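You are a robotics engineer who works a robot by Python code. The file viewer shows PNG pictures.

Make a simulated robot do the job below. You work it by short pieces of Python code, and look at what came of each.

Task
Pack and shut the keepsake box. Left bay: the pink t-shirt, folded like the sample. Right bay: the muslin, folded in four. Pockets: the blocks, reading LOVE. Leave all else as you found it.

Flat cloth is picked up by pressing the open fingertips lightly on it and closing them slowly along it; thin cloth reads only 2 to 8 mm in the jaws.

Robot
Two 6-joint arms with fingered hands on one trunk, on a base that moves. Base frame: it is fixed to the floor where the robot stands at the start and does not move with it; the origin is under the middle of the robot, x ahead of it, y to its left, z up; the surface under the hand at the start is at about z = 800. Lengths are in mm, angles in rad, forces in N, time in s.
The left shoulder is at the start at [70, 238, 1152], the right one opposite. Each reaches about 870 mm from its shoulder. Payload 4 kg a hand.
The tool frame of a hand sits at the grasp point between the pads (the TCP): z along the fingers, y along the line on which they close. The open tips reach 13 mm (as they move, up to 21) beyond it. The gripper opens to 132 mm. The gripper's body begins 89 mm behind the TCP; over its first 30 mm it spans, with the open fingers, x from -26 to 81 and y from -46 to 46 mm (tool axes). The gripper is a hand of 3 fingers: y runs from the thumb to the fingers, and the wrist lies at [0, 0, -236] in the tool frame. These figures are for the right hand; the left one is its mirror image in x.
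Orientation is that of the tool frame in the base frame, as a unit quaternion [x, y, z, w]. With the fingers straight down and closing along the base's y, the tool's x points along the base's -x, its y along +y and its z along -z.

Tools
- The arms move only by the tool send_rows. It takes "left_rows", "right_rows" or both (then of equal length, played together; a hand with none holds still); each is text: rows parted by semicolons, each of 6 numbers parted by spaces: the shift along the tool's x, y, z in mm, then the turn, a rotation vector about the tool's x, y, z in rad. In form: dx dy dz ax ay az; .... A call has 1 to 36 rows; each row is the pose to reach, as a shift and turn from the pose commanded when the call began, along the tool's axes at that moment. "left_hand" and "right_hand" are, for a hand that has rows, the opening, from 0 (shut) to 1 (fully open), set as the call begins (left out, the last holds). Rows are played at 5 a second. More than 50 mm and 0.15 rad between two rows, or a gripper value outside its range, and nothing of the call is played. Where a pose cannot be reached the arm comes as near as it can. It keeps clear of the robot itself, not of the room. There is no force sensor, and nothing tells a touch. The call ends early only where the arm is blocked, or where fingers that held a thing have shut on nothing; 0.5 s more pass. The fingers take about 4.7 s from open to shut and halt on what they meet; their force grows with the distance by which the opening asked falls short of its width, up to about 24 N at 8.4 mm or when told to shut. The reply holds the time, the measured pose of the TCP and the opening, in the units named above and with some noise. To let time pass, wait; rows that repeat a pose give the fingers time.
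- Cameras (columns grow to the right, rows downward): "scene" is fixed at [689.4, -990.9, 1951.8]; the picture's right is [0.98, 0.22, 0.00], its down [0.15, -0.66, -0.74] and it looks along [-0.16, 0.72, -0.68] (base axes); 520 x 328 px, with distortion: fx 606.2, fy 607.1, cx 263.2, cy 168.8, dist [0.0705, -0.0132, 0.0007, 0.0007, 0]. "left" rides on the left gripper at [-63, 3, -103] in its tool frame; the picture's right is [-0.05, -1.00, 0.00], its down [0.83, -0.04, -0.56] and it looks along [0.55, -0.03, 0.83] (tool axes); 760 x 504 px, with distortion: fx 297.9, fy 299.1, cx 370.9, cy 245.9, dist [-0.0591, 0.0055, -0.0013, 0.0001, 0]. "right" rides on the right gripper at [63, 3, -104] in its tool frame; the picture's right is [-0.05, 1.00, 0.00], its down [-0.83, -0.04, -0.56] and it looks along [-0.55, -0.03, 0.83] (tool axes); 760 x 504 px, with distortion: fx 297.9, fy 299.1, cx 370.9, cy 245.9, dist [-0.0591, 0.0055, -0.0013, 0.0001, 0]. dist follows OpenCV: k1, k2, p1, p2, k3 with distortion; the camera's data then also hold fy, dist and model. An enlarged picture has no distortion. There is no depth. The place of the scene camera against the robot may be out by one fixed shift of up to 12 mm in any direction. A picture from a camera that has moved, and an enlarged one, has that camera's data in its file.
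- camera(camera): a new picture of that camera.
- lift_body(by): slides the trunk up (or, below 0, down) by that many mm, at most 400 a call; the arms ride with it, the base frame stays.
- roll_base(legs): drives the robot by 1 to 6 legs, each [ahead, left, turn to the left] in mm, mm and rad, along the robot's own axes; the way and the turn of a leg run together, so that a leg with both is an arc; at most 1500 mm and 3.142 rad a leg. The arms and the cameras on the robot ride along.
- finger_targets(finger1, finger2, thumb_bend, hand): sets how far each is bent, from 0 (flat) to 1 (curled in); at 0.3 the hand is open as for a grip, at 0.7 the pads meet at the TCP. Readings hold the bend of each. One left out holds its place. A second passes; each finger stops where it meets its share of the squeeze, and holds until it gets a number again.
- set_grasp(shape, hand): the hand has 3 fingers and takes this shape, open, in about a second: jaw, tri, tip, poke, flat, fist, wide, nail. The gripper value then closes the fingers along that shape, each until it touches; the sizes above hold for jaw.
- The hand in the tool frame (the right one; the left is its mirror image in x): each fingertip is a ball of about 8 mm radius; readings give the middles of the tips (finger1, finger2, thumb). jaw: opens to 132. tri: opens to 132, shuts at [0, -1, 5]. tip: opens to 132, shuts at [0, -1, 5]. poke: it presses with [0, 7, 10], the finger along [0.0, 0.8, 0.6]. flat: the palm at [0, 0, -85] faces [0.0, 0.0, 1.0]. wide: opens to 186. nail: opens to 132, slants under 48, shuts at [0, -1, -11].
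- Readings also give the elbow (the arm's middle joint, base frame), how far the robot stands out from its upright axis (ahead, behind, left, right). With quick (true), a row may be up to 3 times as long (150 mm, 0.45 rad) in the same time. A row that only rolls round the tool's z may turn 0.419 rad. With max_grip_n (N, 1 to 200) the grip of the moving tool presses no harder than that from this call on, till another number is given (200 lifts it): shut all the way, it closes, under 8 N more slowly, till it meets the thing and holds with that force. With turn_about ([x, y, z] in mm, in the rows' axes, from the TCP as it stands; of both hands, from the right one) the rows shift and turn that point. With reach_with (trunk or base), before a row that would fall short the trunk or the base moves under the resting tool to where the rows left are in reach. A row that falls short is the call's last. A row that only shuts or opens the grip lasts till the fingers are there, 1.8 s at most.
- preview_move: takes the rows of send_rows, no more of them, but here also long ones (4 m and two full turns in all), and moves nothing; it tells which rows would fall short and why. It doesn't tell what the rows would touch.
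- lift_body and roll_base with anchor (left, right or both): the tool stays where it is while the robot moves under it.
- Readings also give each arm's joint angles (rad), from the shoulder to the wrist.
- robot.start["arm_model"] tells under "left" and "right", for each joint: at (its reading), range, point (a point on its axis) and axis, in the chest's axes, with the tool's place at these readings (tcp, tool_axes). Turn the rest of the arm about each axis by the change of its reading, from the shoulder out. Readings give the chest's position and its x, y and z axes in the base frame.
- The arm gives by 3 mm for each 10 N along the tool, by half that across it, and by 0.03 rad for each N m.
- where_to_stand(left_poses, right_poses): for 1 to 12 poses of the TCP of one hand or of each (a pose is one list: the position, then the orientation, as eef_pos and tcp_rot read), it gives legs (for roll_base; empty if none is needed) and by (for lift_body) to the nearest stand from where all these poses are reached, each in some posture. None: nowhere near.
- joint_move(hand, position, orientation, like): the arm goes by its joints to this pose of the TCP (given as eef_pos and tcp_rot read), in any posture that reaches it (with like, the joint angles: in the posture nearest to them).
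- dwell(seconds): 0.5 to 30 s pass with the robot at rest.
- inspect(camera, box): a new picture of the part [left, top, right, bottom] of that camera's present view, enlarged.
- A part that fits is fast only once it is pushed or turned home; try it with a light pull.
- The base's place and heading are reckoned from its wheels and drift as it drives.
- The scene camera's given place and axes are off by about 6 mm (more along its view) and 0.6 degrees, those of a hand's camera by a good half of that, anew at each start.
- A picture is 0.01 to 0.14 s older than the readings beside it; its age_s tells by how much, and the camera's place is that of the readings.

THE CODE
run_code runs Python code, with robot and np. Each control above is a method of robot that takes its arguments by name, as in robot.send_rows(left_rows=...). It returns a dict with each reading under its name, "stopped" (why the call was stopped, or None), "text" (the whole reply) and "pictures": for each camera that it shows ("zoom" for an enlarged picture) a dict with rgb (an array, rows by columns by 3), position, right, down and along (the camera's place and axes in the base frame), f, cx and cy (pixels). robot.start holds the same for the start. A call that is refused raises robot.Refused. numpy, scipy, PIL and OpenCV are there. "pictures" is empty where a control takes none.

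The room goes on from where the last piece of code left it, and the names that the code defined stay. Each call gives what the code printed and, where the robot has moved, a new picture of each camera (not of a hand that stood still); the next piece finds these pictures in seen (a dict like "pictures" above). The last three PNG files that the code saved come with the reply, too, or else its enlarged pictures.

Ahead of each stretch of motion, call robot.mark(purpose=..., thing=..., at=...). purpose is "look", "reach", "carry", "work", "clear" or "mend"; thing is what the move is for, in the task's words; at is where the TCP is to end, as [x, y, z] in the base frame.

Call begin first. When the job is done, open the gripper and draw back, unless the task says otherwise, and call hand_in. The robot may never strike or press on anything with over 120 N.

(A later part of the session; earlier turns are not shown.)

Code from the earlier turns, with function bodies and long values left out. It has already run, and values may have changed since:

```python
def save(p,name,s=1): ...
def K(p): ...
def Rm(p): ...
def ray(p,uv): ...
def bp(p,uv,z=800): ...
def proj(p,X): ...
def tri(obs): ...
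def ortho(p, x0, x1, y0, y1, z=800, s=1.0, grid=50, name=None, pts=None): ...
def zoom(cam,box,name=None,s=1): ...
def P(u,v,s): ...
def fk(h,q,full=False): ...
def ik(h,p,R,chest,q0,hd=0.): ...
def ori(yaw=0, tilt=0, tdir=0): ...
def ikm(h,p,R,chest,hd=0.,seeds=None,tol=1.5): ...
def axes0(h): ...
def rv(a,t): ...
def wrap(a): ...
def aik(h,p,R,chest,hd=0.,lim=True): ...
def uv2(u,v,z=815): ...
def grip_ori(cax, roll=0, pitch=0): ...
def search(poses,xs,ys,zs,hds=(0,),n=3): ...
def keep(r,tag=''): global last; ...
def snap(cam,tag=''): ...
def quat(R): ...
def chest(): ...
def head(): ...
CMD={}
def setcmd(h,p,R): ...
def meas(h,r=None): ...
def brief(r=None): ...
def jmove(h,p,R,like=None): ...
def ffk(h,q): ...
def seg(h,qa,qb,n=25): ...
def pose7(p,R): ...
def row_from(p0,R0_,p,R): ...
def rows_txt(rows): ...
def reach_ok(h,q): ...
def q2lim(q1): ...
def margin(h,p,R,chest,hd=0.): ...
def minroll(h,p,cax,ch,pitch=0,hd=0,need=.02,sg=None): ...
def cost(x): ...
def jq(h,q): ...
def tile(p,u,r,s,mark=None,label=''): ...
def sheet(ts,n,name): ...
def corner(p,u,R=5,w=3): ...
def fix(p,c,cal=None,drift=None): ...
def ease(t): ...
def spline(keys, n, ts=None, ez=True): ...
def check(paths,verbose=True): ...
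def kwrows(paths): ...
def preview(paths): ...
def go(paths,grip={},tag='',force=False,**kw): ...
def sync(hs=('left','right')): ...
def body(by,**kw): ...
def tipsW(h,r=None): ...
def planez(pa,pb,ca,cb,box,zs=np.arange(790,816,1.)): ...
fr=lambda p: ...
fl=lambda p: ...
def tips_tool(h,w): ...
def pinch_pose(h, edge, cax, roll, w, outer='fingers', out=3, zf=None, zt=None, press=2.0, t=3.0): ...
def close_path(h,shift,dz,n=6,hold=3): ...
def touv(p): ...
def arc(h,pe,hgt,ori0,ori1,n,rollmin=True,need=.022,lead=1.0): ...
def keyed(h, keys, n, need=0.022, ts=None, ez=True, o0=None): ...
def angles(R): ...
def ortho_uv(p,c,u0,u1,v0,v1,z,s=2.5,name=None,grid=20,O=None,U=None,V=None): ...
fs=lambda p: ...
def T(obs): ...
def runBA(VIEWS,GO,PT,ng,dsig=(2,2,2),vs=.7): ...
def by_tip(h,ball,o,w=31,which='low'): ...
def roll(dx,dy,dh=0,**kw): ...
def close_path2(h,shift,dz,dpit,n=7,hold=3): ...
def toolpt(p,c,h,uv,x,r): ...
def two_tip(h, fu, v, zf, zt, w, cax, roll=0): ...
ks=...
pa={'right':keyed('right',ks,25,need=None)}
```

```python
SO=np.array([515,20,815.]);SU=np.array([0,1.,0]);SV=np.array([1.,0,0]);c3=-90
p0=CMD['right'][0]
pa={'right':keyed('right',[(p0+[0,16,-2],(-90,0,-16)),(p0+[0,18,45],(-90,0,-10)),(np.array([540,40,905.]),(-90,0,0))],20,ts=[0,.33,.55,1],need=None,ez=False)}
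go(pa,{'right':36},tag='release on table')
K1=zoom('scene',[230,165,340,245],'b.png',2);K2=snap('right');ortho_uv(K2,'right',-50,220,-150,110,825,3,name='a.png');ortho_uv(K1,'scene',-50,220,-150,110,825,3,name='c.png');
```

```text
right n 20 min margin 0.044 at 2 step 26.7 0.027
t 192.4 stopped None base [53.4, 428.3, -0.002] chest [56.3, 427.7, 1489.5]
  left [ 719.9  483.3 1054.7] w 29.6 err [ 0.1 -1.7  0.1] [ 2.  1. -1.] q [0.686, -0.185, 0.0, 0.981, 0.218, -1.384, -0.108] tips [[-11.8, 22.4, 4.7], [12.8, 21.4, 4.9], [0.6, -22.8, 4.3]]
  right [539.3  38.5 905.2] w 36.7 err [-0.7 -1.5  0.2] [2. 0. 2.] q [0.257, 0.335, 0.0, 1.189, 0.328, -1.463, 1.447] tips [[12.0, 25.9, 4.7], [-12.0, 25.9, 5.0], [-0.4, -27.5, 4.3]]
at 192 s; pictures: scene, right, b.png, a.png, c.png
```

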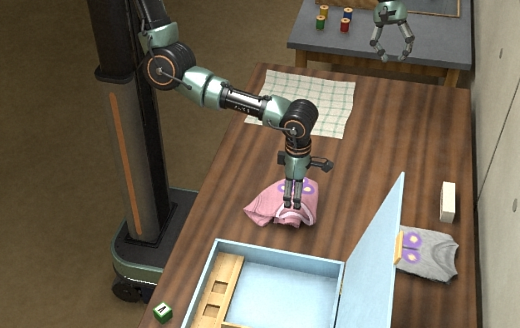

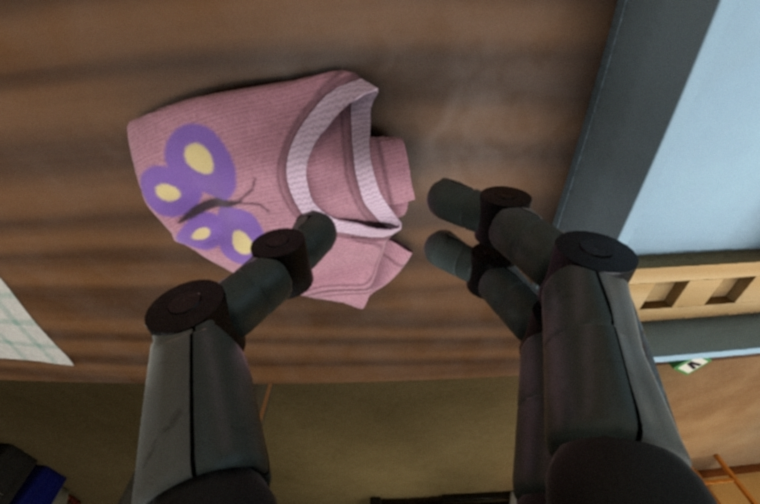

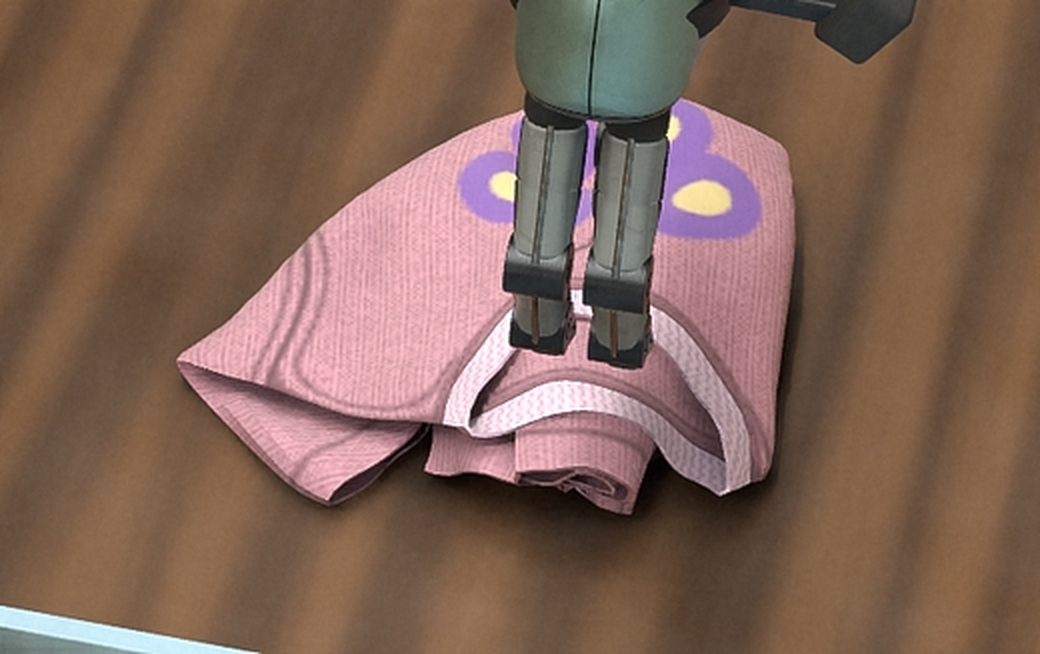

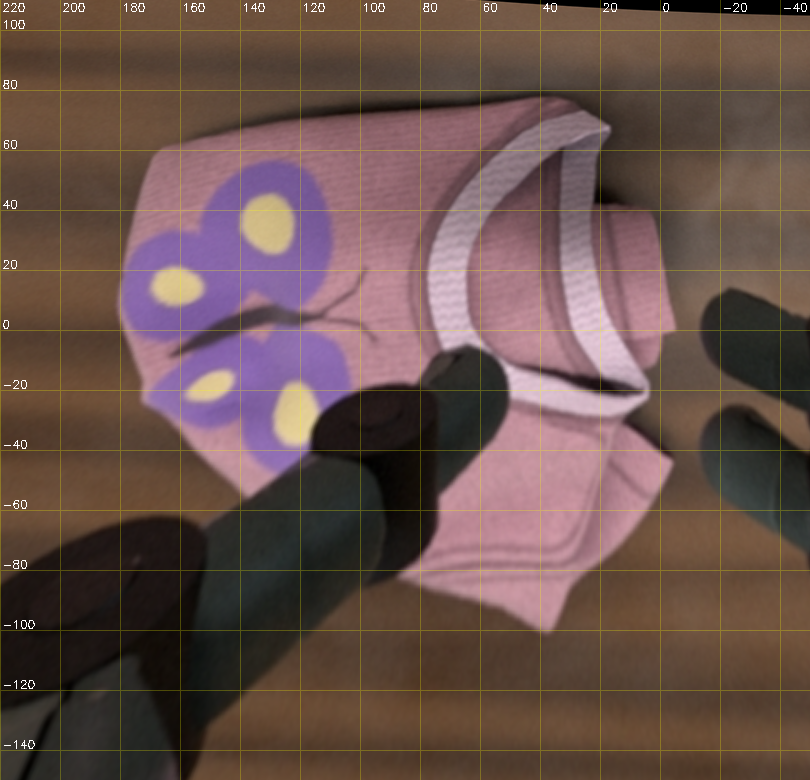

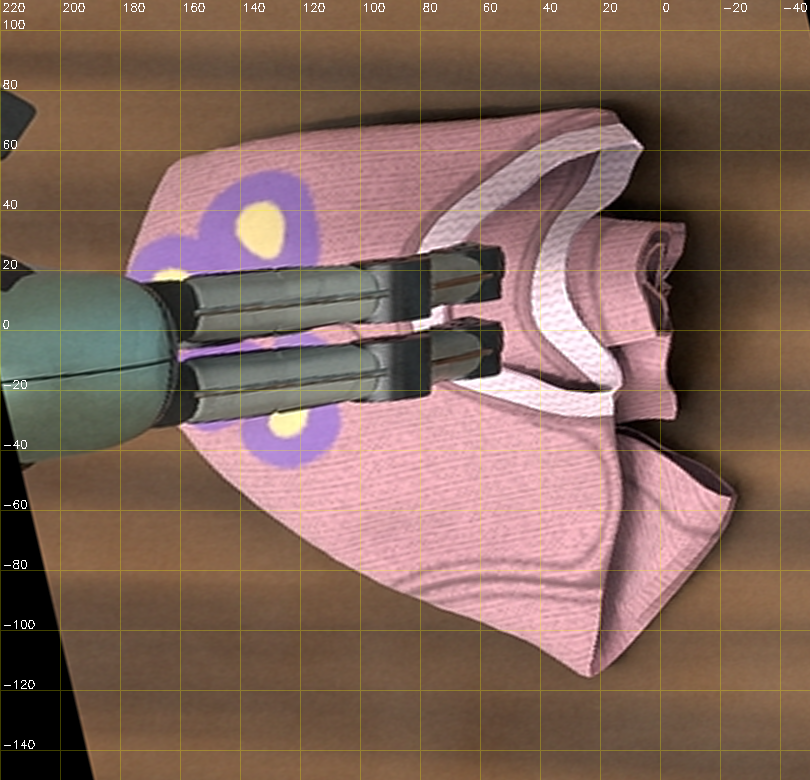

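```python
ps=snap('scene'); pr=snap('right'); pl=snap('left')
save(ps,'s.png',2); save(pr,'r.png',1.5); save(pl,'l.png',1.5)
```

```text
at 192 s; pictures: s.png, r.png, l.png
```

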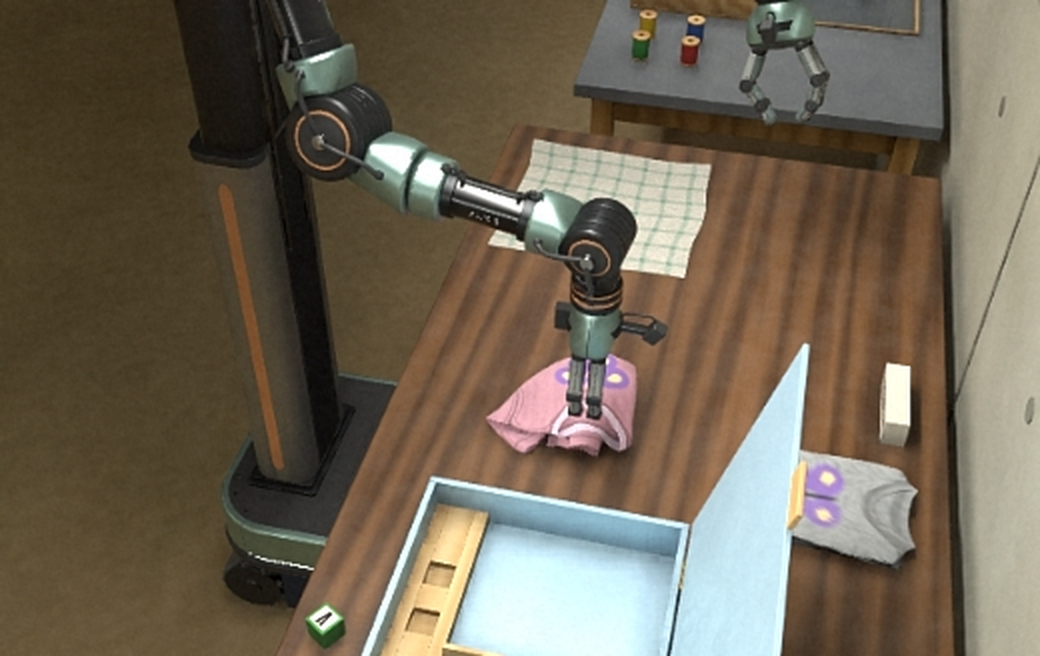

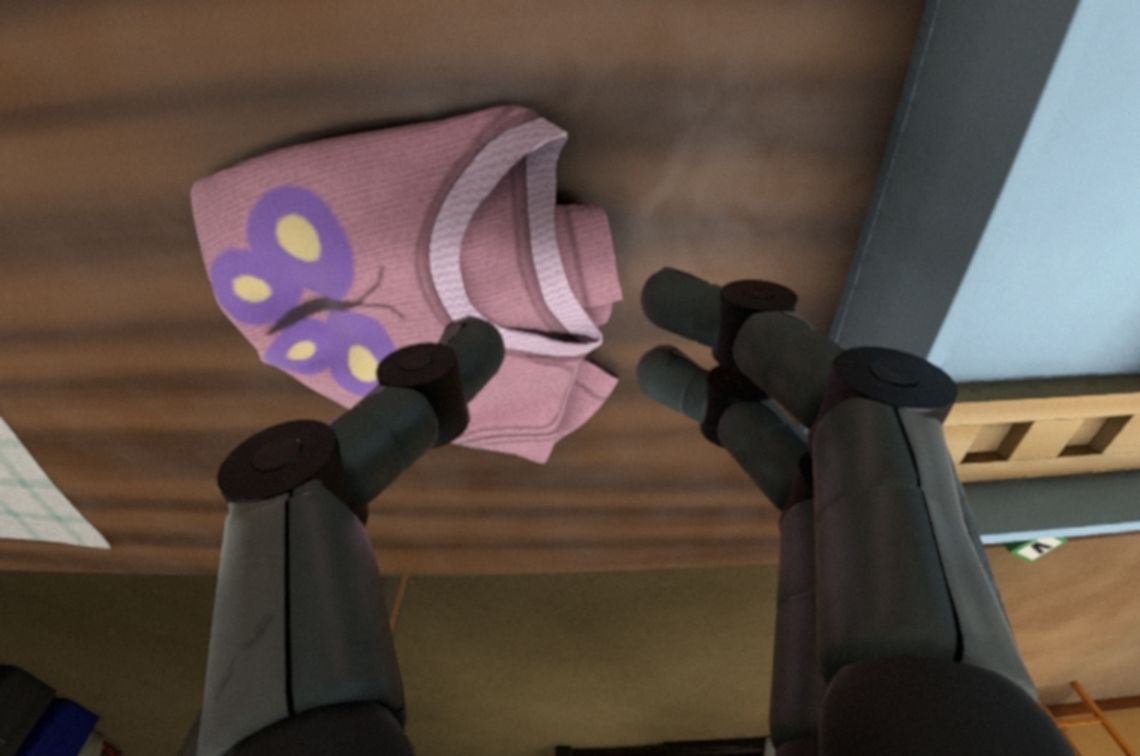

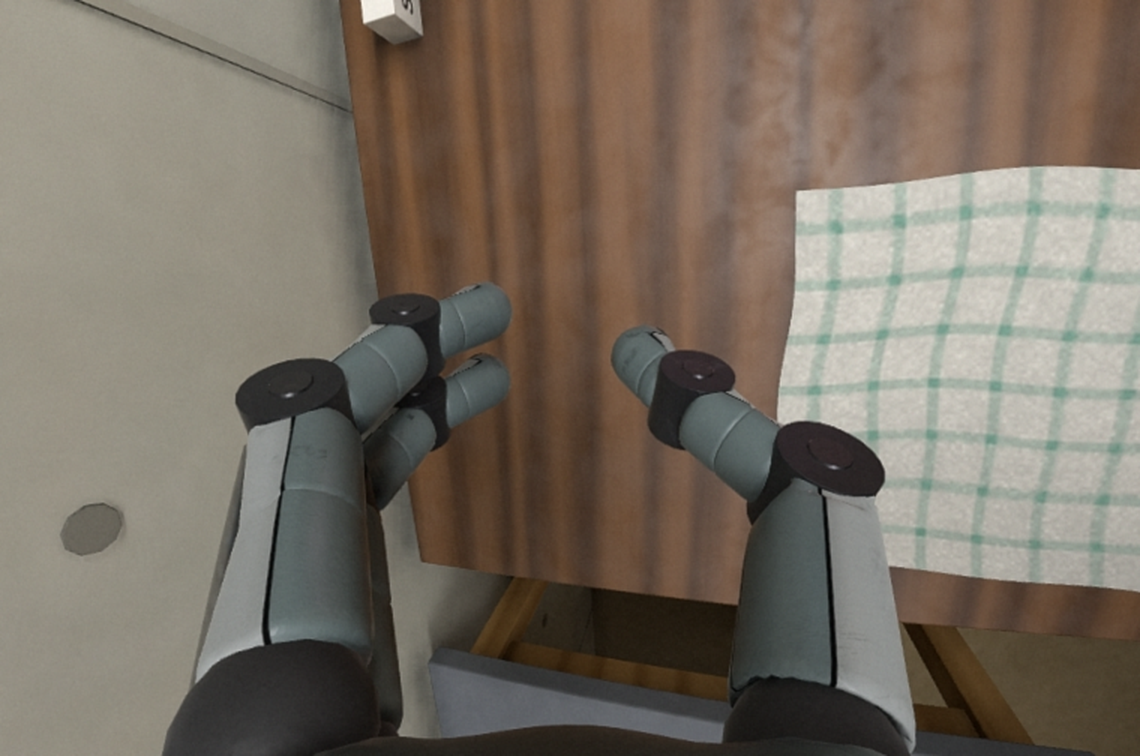

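```python
zr=zoom('right',[230,50,450,330],'zr.png',1.3)
zs=zoom('scene',[235,160,335,240],'zs.png',1.5)
print(zr['rgb'].shape,zs['rgb'].shape)
ortho(fix(pr,'right'),380,640,-20,240,z=825,s=3,grid=20,name='o.png');
```

```text
(505, 760, 3) (327, 520, 3)
at 192 s; pictures: zr.png, zs.png, o.png
```

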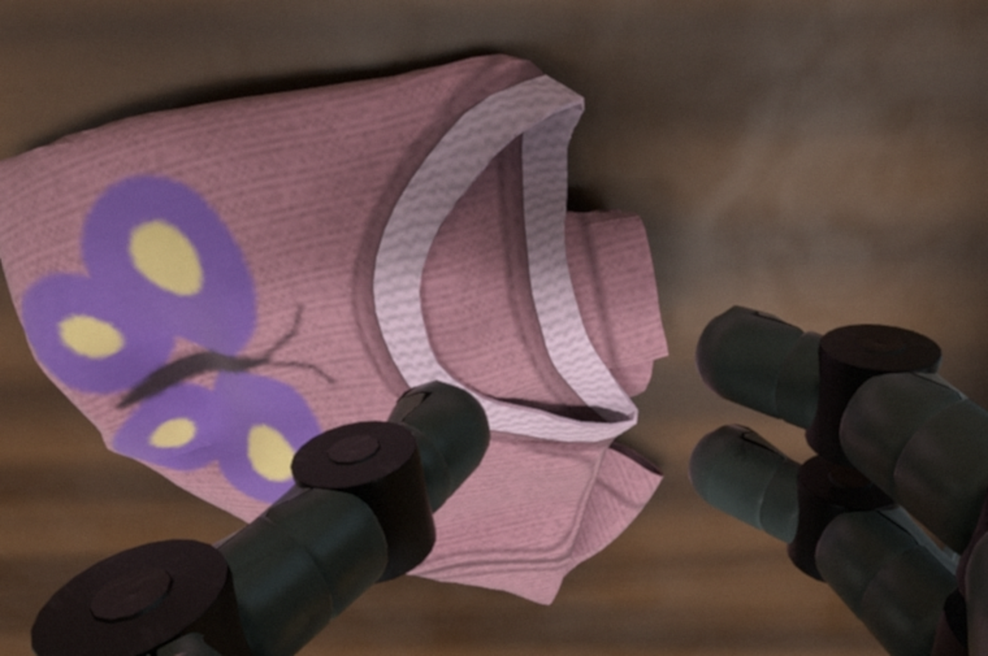

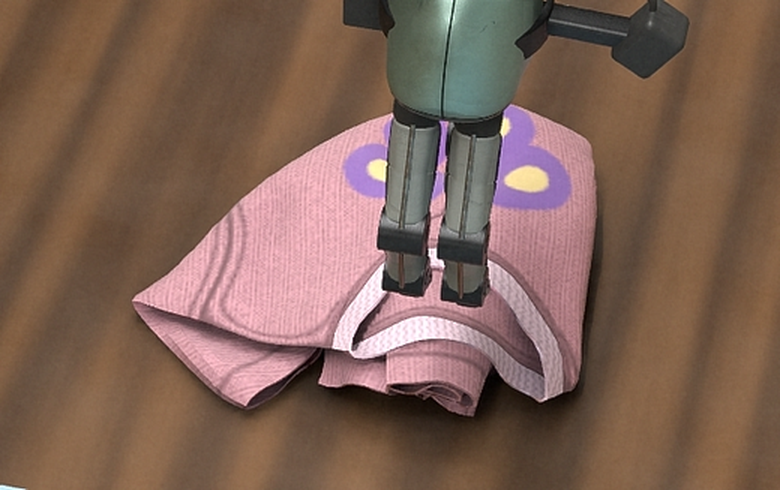

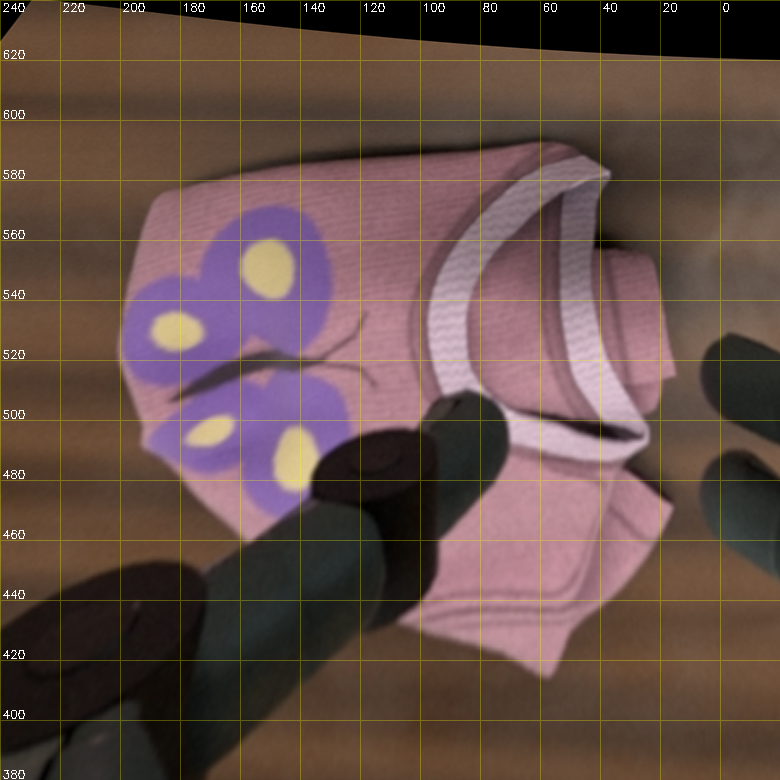

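```python
R_=fix(zr,'right'); S_=fix(zs,'scene')
pts={'near collar':((637,420),(352,357)),'far collar':((585,98),(545,401)),'cuff':((662,474),(248,408)),'slv fold':((550,603),(133,300)),'hem top':((667,355),(387,392)),'hem far':((640,215),(470,393)),'shoulder pt':((572,562),(200,322)),'bfly far':((167,257),(528,179))}
for k,(a,b) in pts.items():
    X,e=tri([(R_,P(*a,1.3)),(S_,P(*b,1.5))]); print(k,X.round(1),np.round(e,1))
```

```text
near collar [497.8  24.5 833.7] [0.5 0.5]
far collar [579.1  36.1 814.4] [2.4 2.4]
cuff [456.8  12.9 804.5] [0.6 0.6]
slv fold [396.1  58.2 808. ] [1. 1.]
hem top [514.7  15.3 826.4] [0.7 0.7]
hem far [550.8  23.4 824.3] [3.9 3.9]
shoulder pt [427.4  46.8 815.9] [0.7 0.7]
bfly far [550.2 149.1 827.7] [1.3 1.3]
at 192 s; pictures: none, as the robot has not moved
```

```python
def two_tip_xy(h,fxy,zf,zt,w,cax,roll=0):
    T_=tips_tool(h,w); f=T_[:2].mean(0); best=None
    for pit in np.arange(-70,70,.1):
        R=grip_ori(cax,roll,pit); e=abs((R@(f-T_[2]))[2]-(zf-zt))
        if best is None or e<best[0]: best=(e,pit,R)
    _,pit,R=best; return np.array([fxy[0],fxy[1],zf])-R@f,(cax,roll,pit)
pA,oA=two_tip_xy('right',(475,17),818,838,40,-90)
print(pA,oA, margin('right',pA,grip_ori(*oA),chest(),head())[0])
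for y,pit in [(335,20),(335,10),(335,25),(320,15)]:
    print(y,pit,margin('right',np.array([480,y,835.]),grip_ori(-90,0,pit),chest(),head())[0])
robot.mark(purpose='mend',thing='pink t-shirt',at=pA.tolist())
pa=keyed('right',[(pA+[8,-6,35],(-90,0,15)),(pA,oA)],6)
go({'right':pa},{'right':40},tag='reach shoulder')
print(tipsW('right'))
```

```text
[475.    41.95 832.03] (-90, 0, np.float64(19.499999999994913)) 0.152
335 20 0.024
335 10 -0.064
335 25 0.066
320 15 0.011
right n 6 min margin 0.152 at 5 step 21.8 0.08
t 194.3 stopped None base [53.4, 428.3, -0.002] chest [56.3, 427.2, 1489.5]
  left [ 720.   483.  1054.6] w 29.6 err [ 0.2 -2.   0. ] [ 2.  1. -1.] q [0.688, -0.185, 0.0, 0.979, 0.218, -1.384, -0.108] tips [[-11.8, 22.4, 4.7], [12.8, 21.4, 4.9], [0.6, -22.8, 4.3]]
  right [474.5  40.5 831.2] w 40.6 err [-0.5  -1.45 -0.83] [5. 1. 4.] q [0.211, 0.433, 0.0, 0.862, 0.815, -1.264, 1.138] tips [[11.4, 27.1, 4.8], [-11.9, 28.1, 5.0], [-0.3, -29.0, 5.3]]
[[485.98  16.68 817.49]
 [462.69  15.71 816.99]
 [474.08  69.58 836.04]]
at 194 s; pictures: scene, right
```

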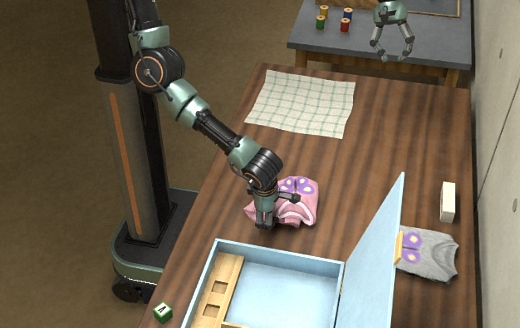

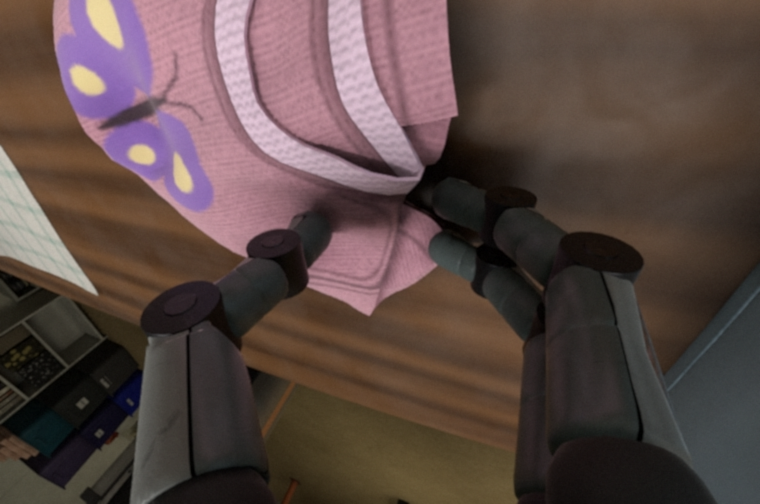

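```python
go({'right':close_path2('right',-18,-1,0,n=7,hold=3)},{'right':0},tag='pinch shoulder')
print(tipsW('right'))
zoom('right',[230,80,520,330],'zr.png',1.2);
```

```text
right n 10 min margin 0.155 at 0 step 2.6 0.0
t 196.7 stopped None base [53.4, 428.3, -0.002] chest [56.3, 427.3, 1489.5]
  left [ 720.1  482.9 1054.6] w 29.6 err [ 0.3 -2.1  0. ] [ 2.  1. -1.] q [0.688, -0.185, 0.0, 0.977, 0.218, -1.384, -0.108] tips [[-11.8, 22.4, 4.7], [12.8, 21.4, 4.9], [0.6, -22.8, 4.3]]
  right [474.9  57.8 830.2] w 0.0 err [-0.1  -2.15 -0.83] [3. 1. 4.] q [0.19, 0.408, 0.0, 0.911, 0.787, -1.267, 1.178] tips [[12.8, 5.2, 6.2], [-12.6, 3.7, 4.9], [-0.4, -9.5, 5.1]]
[[487.7   55.05 822.59]
 [462.3   55.91 824.36]
 [474.45  68.46 828.6 ]]
at 198 s; pictures: scene, right, zr.png
```

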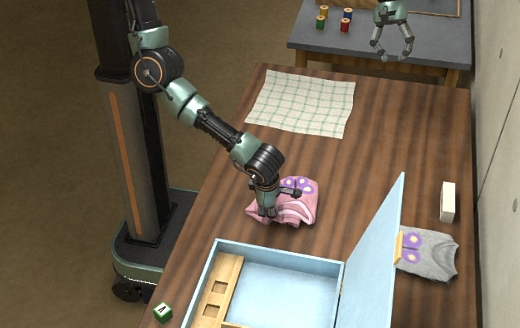

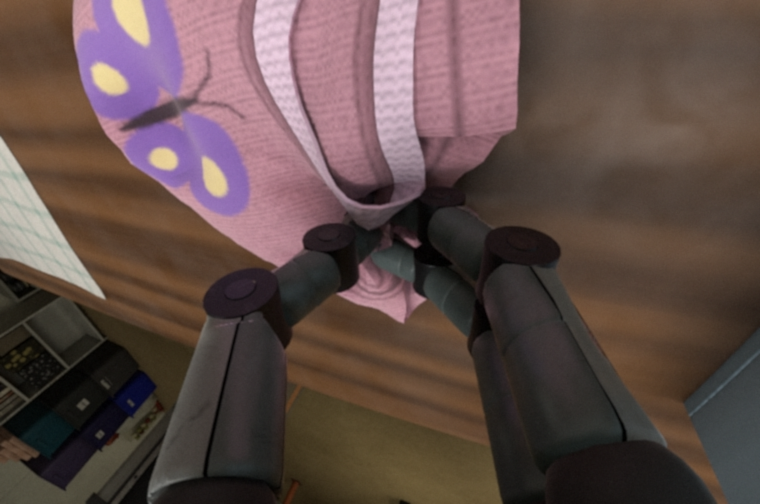

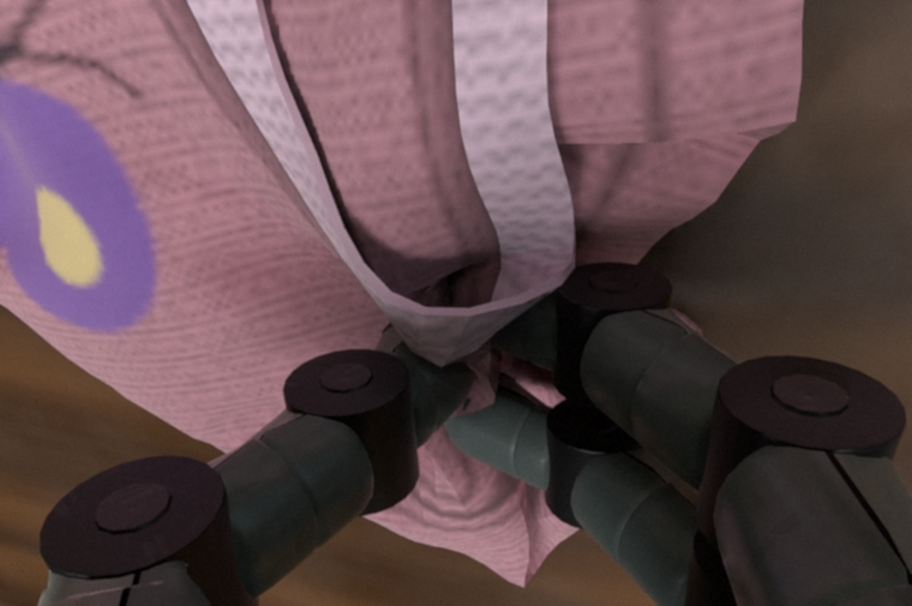

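```python
robot.mark(purpose='mend',thing='pink t-shirt',at=[478,340,840])
full=keyed('right',[((475,85,895),(-90,0,20)),((478,185,955),(-90,0,20)),((480,290,915),(-90,0,20)),((480,338,842),(-90,0,21))],18,need=.01)
go({'right':full[:9]},tag='open half 1')
zoom('scene',[215,110,365,240],'zs.png',1.6);
```

```text
right n 9 min margin 0.19 at 0 step 30.0 0.003
t 201.1 stopped None base [53.4, 428.3, -0.002] chest [56.2, 427.9, 1489.5]
  left [ 720.1  483.4 1054.6] w 29.6 err [ 0.3 -1.6  0. ] [ 2.  1. -1.] q [0.688, -0.185, 0.0, 0.977, 0.218, -1.382, -0.108] tips [[-11.8, 22.4, 4.7], [12.8, 21.4, 4.9], [0.6, -22.8, 4.3]]
  right [477.5 190.5 954.7] w 0.0 err [-0.67 -1.55 -0.01] [1. 4. 3.] q [0.017, 0.251, 0.0, 1.641, 0.602, -1.648, 1.616] tips [[12.8, 5.2, 6.2], [-11.4, 2.7, 5.5], [0.2, -7.9, 4.9]]
at 202 s; pictures: scene, right, zs.png
```

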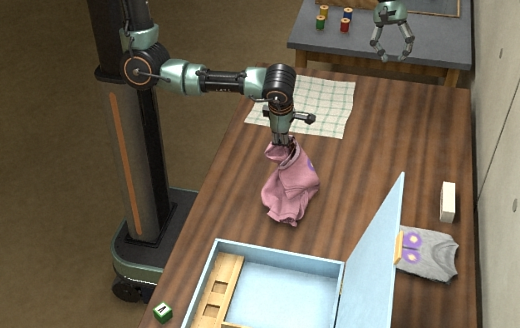

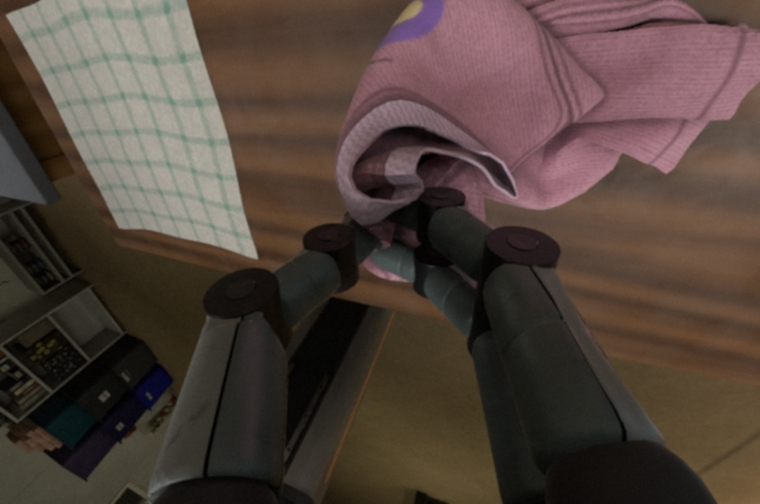

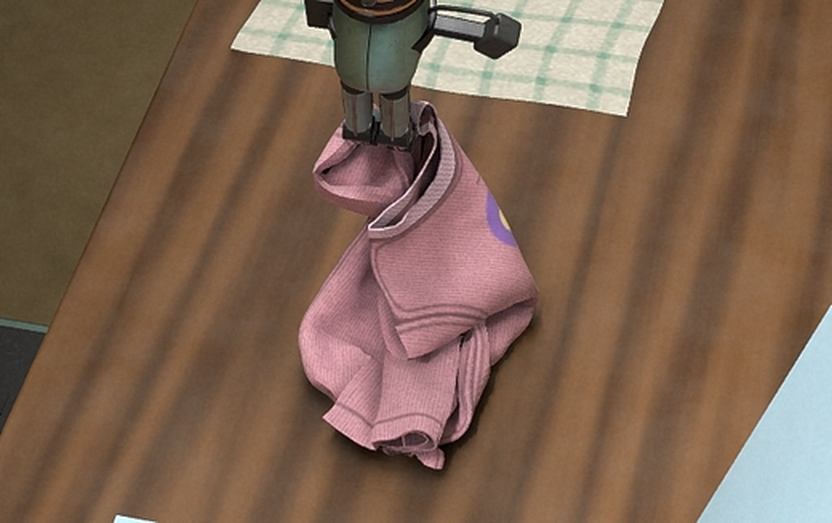

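```python
go({'right':full[9:]},tag='open half 2')
zoom('scene',[215,90,385,240],'zs.png',1.6);
```

```text
right n 9 min margin 0.023 at 8 step 30.5 0.004
t 209.8 stopped None base [53.4, 428.3, -0.002] chest [56.2, 428.5, 1489.5]
  left [ 720.1  483.8 1054.4] w 29.6 err [ 0.3 -1.2 -0.2] [0. 0. 0.] q [0.688, -0.185, 0.0, 0.977, 0.218, -1.382, -0.108] tips [[-11.8, 22.4, 4.7], [12.8, 21.4, 4.9], [0.6, -22.8, 4.3]]
  right [479.6 336.7 842. ] w 0.0 err [-0.4 -1.3  0. ] [4. 4. 3.] q [0.093, -0.129, 0.0, 1.206, 0.25, -1.306, 1.515] tips [[12.8, 5.2, 6.2], [-11.4, 2.7, 5.5], [0.2, -6.8, 5.3]]
at 210 s; pictures: scene, right, zs.png
```

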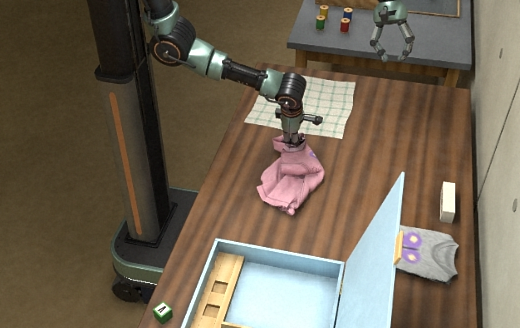

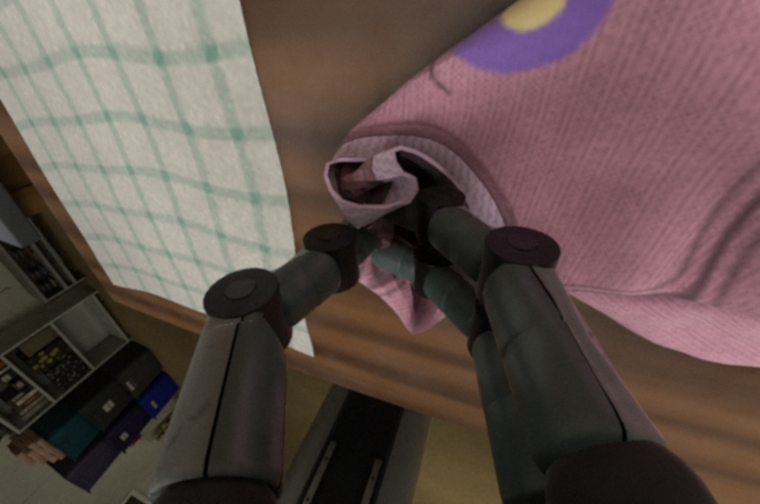

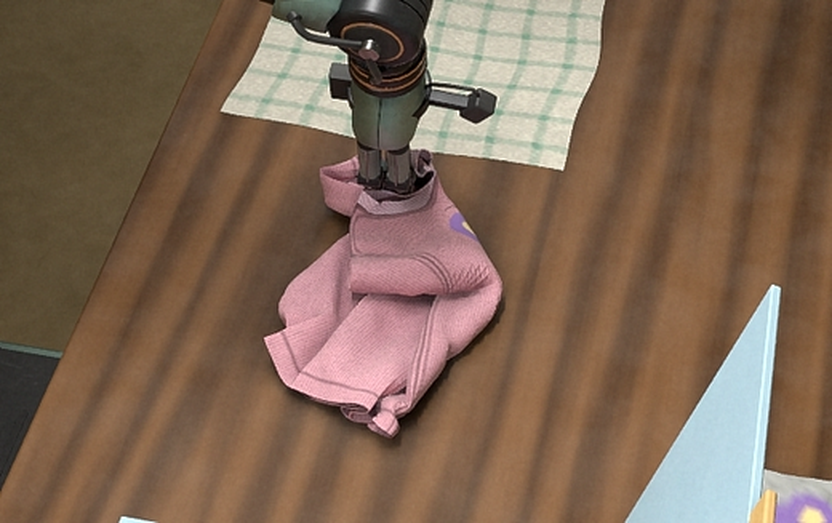

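```python
z1=zoom('scene',[250,168,330,220],'zs1.png',1.8)
z2=zoom('scene',[255,130,335,182],'zs2.png',1.8)
pl=snap('left'); save(pl,'l.png',1.3)
```

```text
at 210 s; pictures: zs1.png, zs2.png, l.png
```

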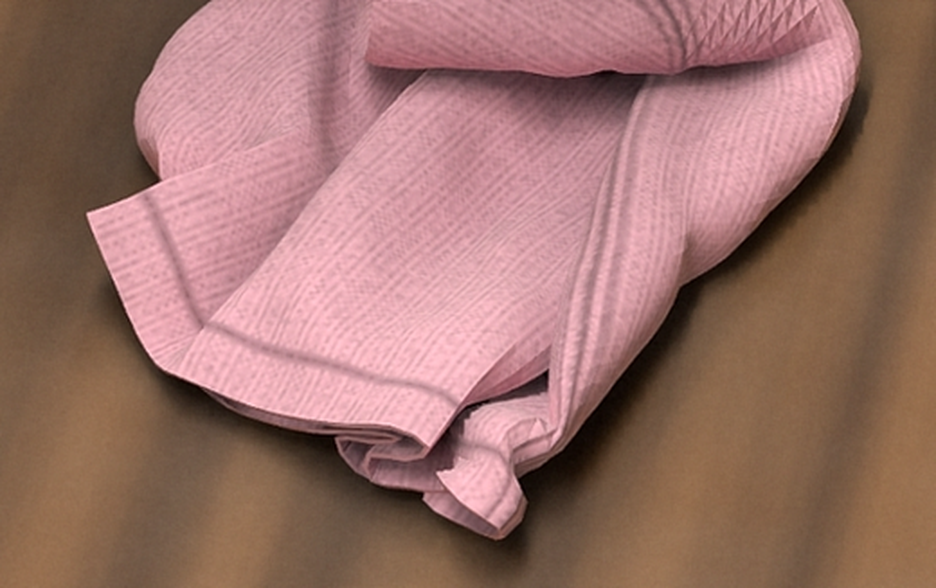

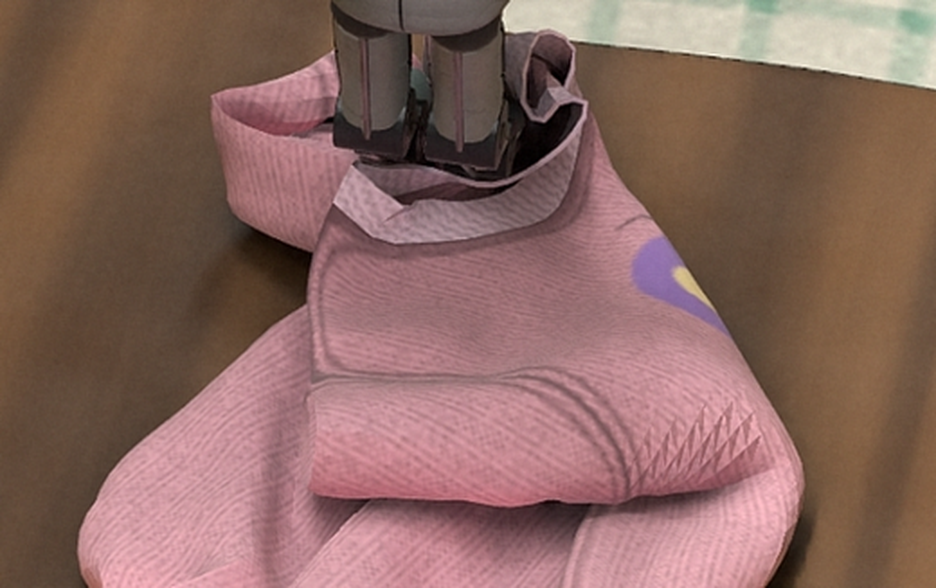

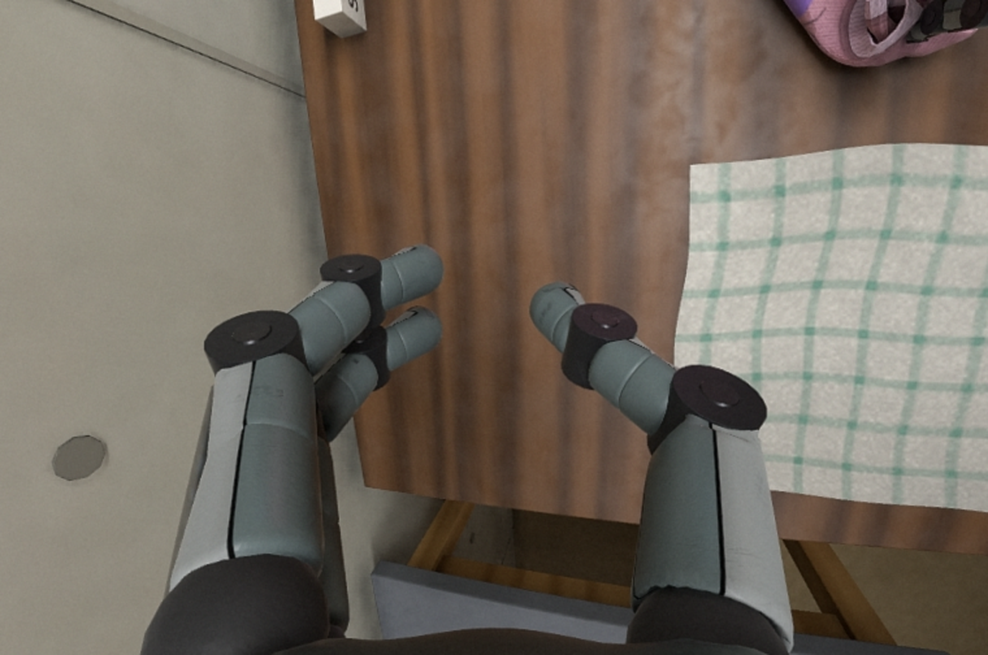

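```python
S1=fix(z1,'scene')
for k,uv in {'nearcorner':(90,213),'far tip':(440,475),'far seam end':(550,440),'mid':(430,445)}.items():
    print(k,[bp(S1,P(*uv,1.8),z).round() for z in (810,830)])
robot.mark(purpose='mend',thing='pink t-shirt',at=[480,340,960])
p,R=CMD['right']
pa=[(p+[0,2.5*i,0],R) for i in range(1,5)]
pa+=keyed('right',[(p+[0,10,30],(-90,0,21)),(p+[-5,0,125],(-85,0,22))],6,need=.01)
# start the lift from where the opening left the hand
pa=pa[:4]+[(q+[0,10*(1-(i+1)/6)*(i<2),0],Rr) for i,(q,Rr) in enumerate(pa[4:])]
go({'right':pa},{'right':34},tag='release shoulder')
zoom('scene',[235,115,355,225],'zs.png',1.7);
```

```text
nearcorner [array([411., 146., 810.]), array([416., 126., 830.])]
far tip [array([510.,  80., 810.]), array([513.,  61., 830.])]
far seam end [array([532.,  97., 810.]), array([535.,  78., 830.])]
mid [array([506.,  89., 810.]), array([509.,  70., 830.])]
right n 10 min margin -0.035 at 7 step 28.2 0.03
right hand would fall short: row 6, 7, 8, 9, 10 (row 6: the arm would meet the robot's body; short by 16.0 mm and 0.0 rad; no clear posture reaches the last pose from here; it does with the base 71.0 mm ahead and 71.0 to the left; it does with the tool turned by [0.262, 0.017, 0.0] rad about the base axes; with reach_with the robot looks for a place from which the rows are in reach)
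right fingertips at the last pose, as now bent (base frame): [[487.0, 335.0, 958.0], [463.0, 334.0, 961.0], [474.0, 345.0, 965.0]]
Traceback (most recent call last):
  File "code106", line 10, in <module>
    go({'right':pa},{'right':34},tag='release shoulder')
    ~~^^^^^^^^^^^^^^^^^^^^^^^^^^^^^^^^^^^^^^^^^^^^^^^^^^
  File "code30", line 34, in go
    if not preview(paths) and not force: raise RuntimeError('falls short')
                                         ^^^^^^^^^^^^^^^^^^^^^^^^^^^^^^^^^
RuntimeError: falls short
at 210 s; pictures: scene
```

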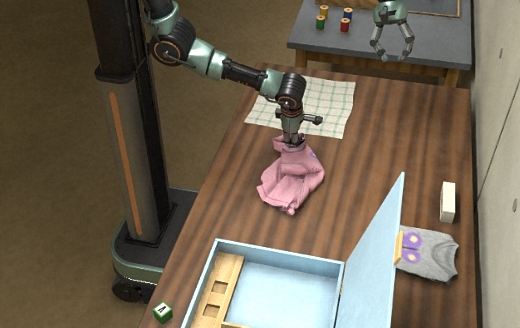

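```python
p,R=CMD['right']
pa=[(p+[0,1.5*i,0],grip_ori(-90,0,21+i*.6)) for i in range(1,5)]
keepcmd=CMD['right']; CMD['right']=pa[-1]
pa+=keyed('right',[(p+[0,-2,32],(-90,0,24)),(p+[0,-45,125],(-88,0,20))],6,need=None)
CMD['right']=keepcmd
go({'right':pa},{'right':34},tag='release shoulder')
zoom('scene',[235,115,355,225],'zs.png',1.7);
```

```text
right n 10 min margin 0.027 at 0 step 29.4 0.027
t 212.8 stopped None base [53.4, 428.3, -0.002] chest [56.1, 428.1, 1489.5]
  left [ 720.1  483.6 1054.6] w 29.6 err [ 0.3 -1.4  0. ] [0. 0. 0.] q [0.689, -0.185, 0.0, 0.977, 0.218, -1.382, -0.108] tips [[-11.8, 22.4, 4.7], [12.8, 21.4, 4.9], [0.6, -22.8, 4.3]]
  right [480.5 291.2 966.5] w 34.7 err [ 0.5 -1.8 -0.5] [ 5.  3. -4.] q [0.035, -0.056, 0.0, 1.689, 0.302, -1.726, 1.592] tips [[11.8, 25.3, 5.2], [-12.1, 24.8, 5.1], [0.7, -26.1, 3.8]]
at 213 s; pictures: scene, right, zs.png
```

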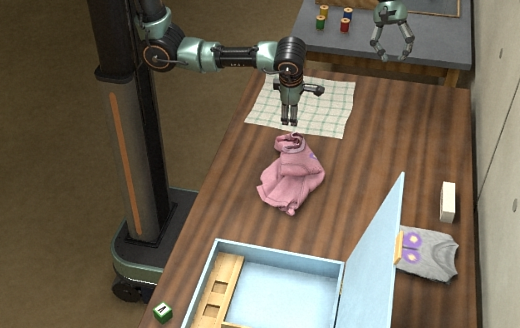

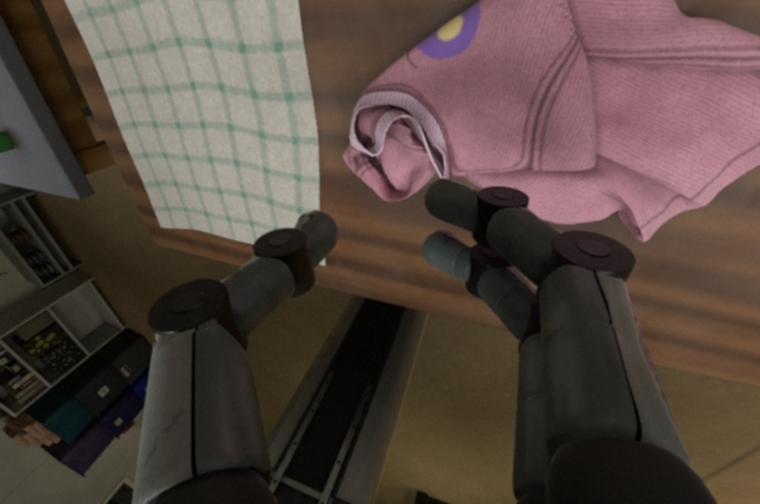

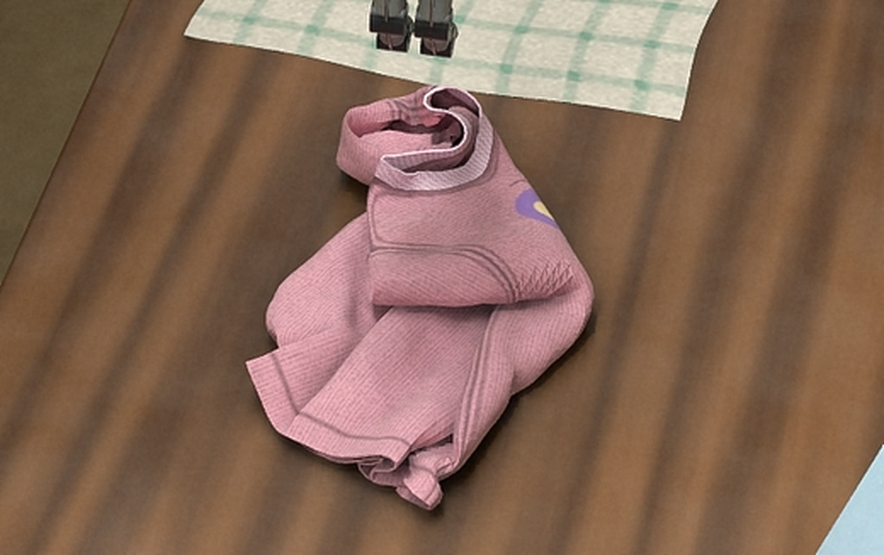

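```python
za=zoom('right',[540,60,760,260],'za.png',1.2)
zb=zoom('right',[320,80,500,215],'zb.png',1.2)
zs=zoom('scene',[235,115,355,225],'zs.png',1.7)
```

```text
at 213 s; pictures: za.png, zb.png, zs.png
```

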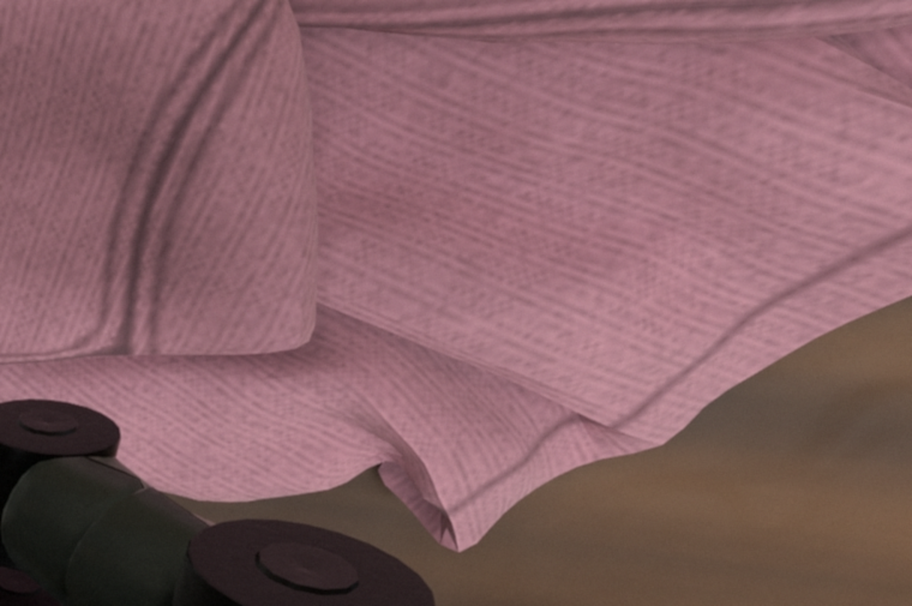

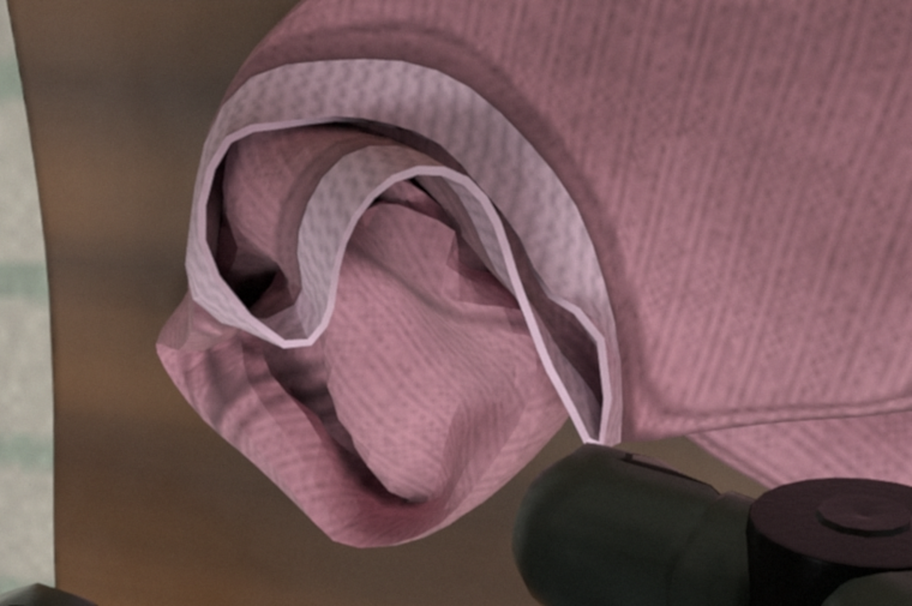

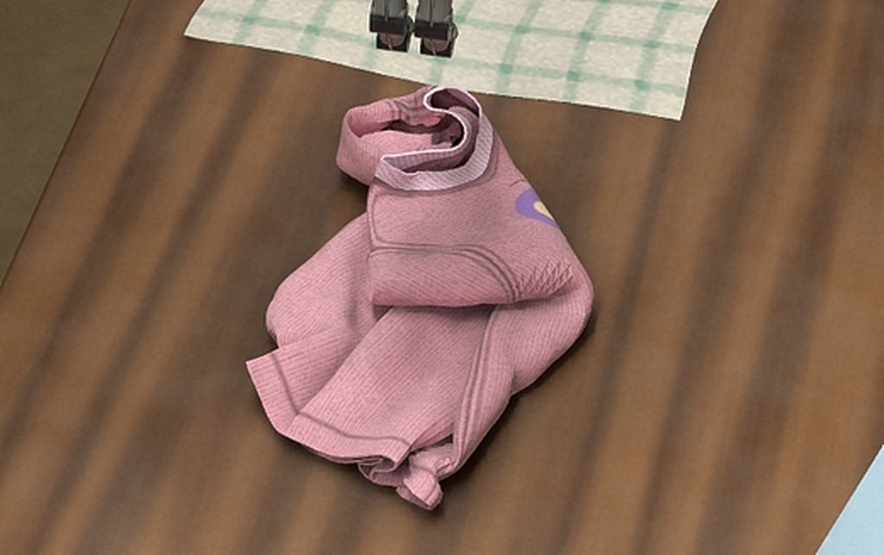

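```python
A_=fix(za,'right');B_=fix(zb,'right');S_=fix(zs,'scene')
for k,(pp,a,b) in {'fold corner':(A_,(312,343),(372,303)),'shoulder pt':(A_,(128,355),(372,248)),'far collar':(B_,(600,443),(382,158)),'hem fold':(A_,(460,550),(246,362)),'hem kink':(A_,(665,443),(280,432)),'near collar':(B_,(295,345),(425,100))}.items():
    X,e=tri([(pp,P(*a,1.2)),(S_,P(*b,1.7))]); print(k,X.round(1),np.round(e,1))
print('knot',[bp(S_,P(422,487,1.7),z).round() for z in (810,820,830)])
print({k:v for k,v in last.items() if k not in ('pictures','text')} if isinstance(last,dict) else last)
```

```text
fold corner [471.5 183.8 831.9] [1. 1.]
shoulder pt [464.3 223.1 834.9] [2.1 2.1]
far collar [456.9 282.6 848.6] [1.8 1.8]
hem fold [416.1 129.5 825.5] [2.6 2.6]
hem kink [444.1  96.3 811.5] [4.4 4.4]
near collar [470.3 336.3 850.4] [1.1 1.1]
knot [array([519.,  77., 810.]), array([521.,  68., 820.]), array([522.,  59., 830.])]
{'stopped': None, 'clock': 212.8, 'left_eef_pos': [720.1, 483.6, 1054.6], 'left_tcp_rot': [0.751, 0.619, -0.026, 0.227], 'left_grip_width': 29.6, 'left_shape': 'jaw', 'left_bend': [0.62, 0.61, 0.61], 'left_fingertips': [[-11.8, 22.4, 4.7], [12.8, 21.4, 4.9], [0.6, -22.8, 4.3]], 'left_joint angles': [0.689, -0.185, 0.0, 0.977, 0.218, -1.382, -0.108], 'left_elbow': [345.0, 608.0, 1266.0], 'right_eef_pos': [480.5, 291.2, 966.5], 'right_tcp_rot': [0.984, 0.015, -0.004, -0.176], 'right_grip_width': 34.7, 'right_shape': 'jaw', 'right_bend': [0.6, 0.6, 0.6], 'right_fingertips': [[11.8, 25.3, 5.2], [-12.1, 24.8, 5.1], [0.7, -26.1, 3.8]], 'right_joint angles': [0.035, -0.056, 0.0, 1.689, 0.302, -1.726, 1.592], 'right_elbow': [164.0, 209.0, 1171.0], "right joints allow a turn about the tool's z of": [1.396, -4.538], 'trunk travel left (down, up)': [-935.0, 5.0], 'robot x, y, heading':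 [53.4, 428.3, -0.002], 'stands out': [720.0, 260.0, 300.0, 300.0], 'chest position': [56.1, 428.1, 1489.5], 'chest axes': [[1.0, 0.0025, -0.0026], [-0.0025, 1.0, 0.0004], [0.0026, -0.0004, 1.0]]}
at 213 s; pictures: none, as the robot has not moved
```

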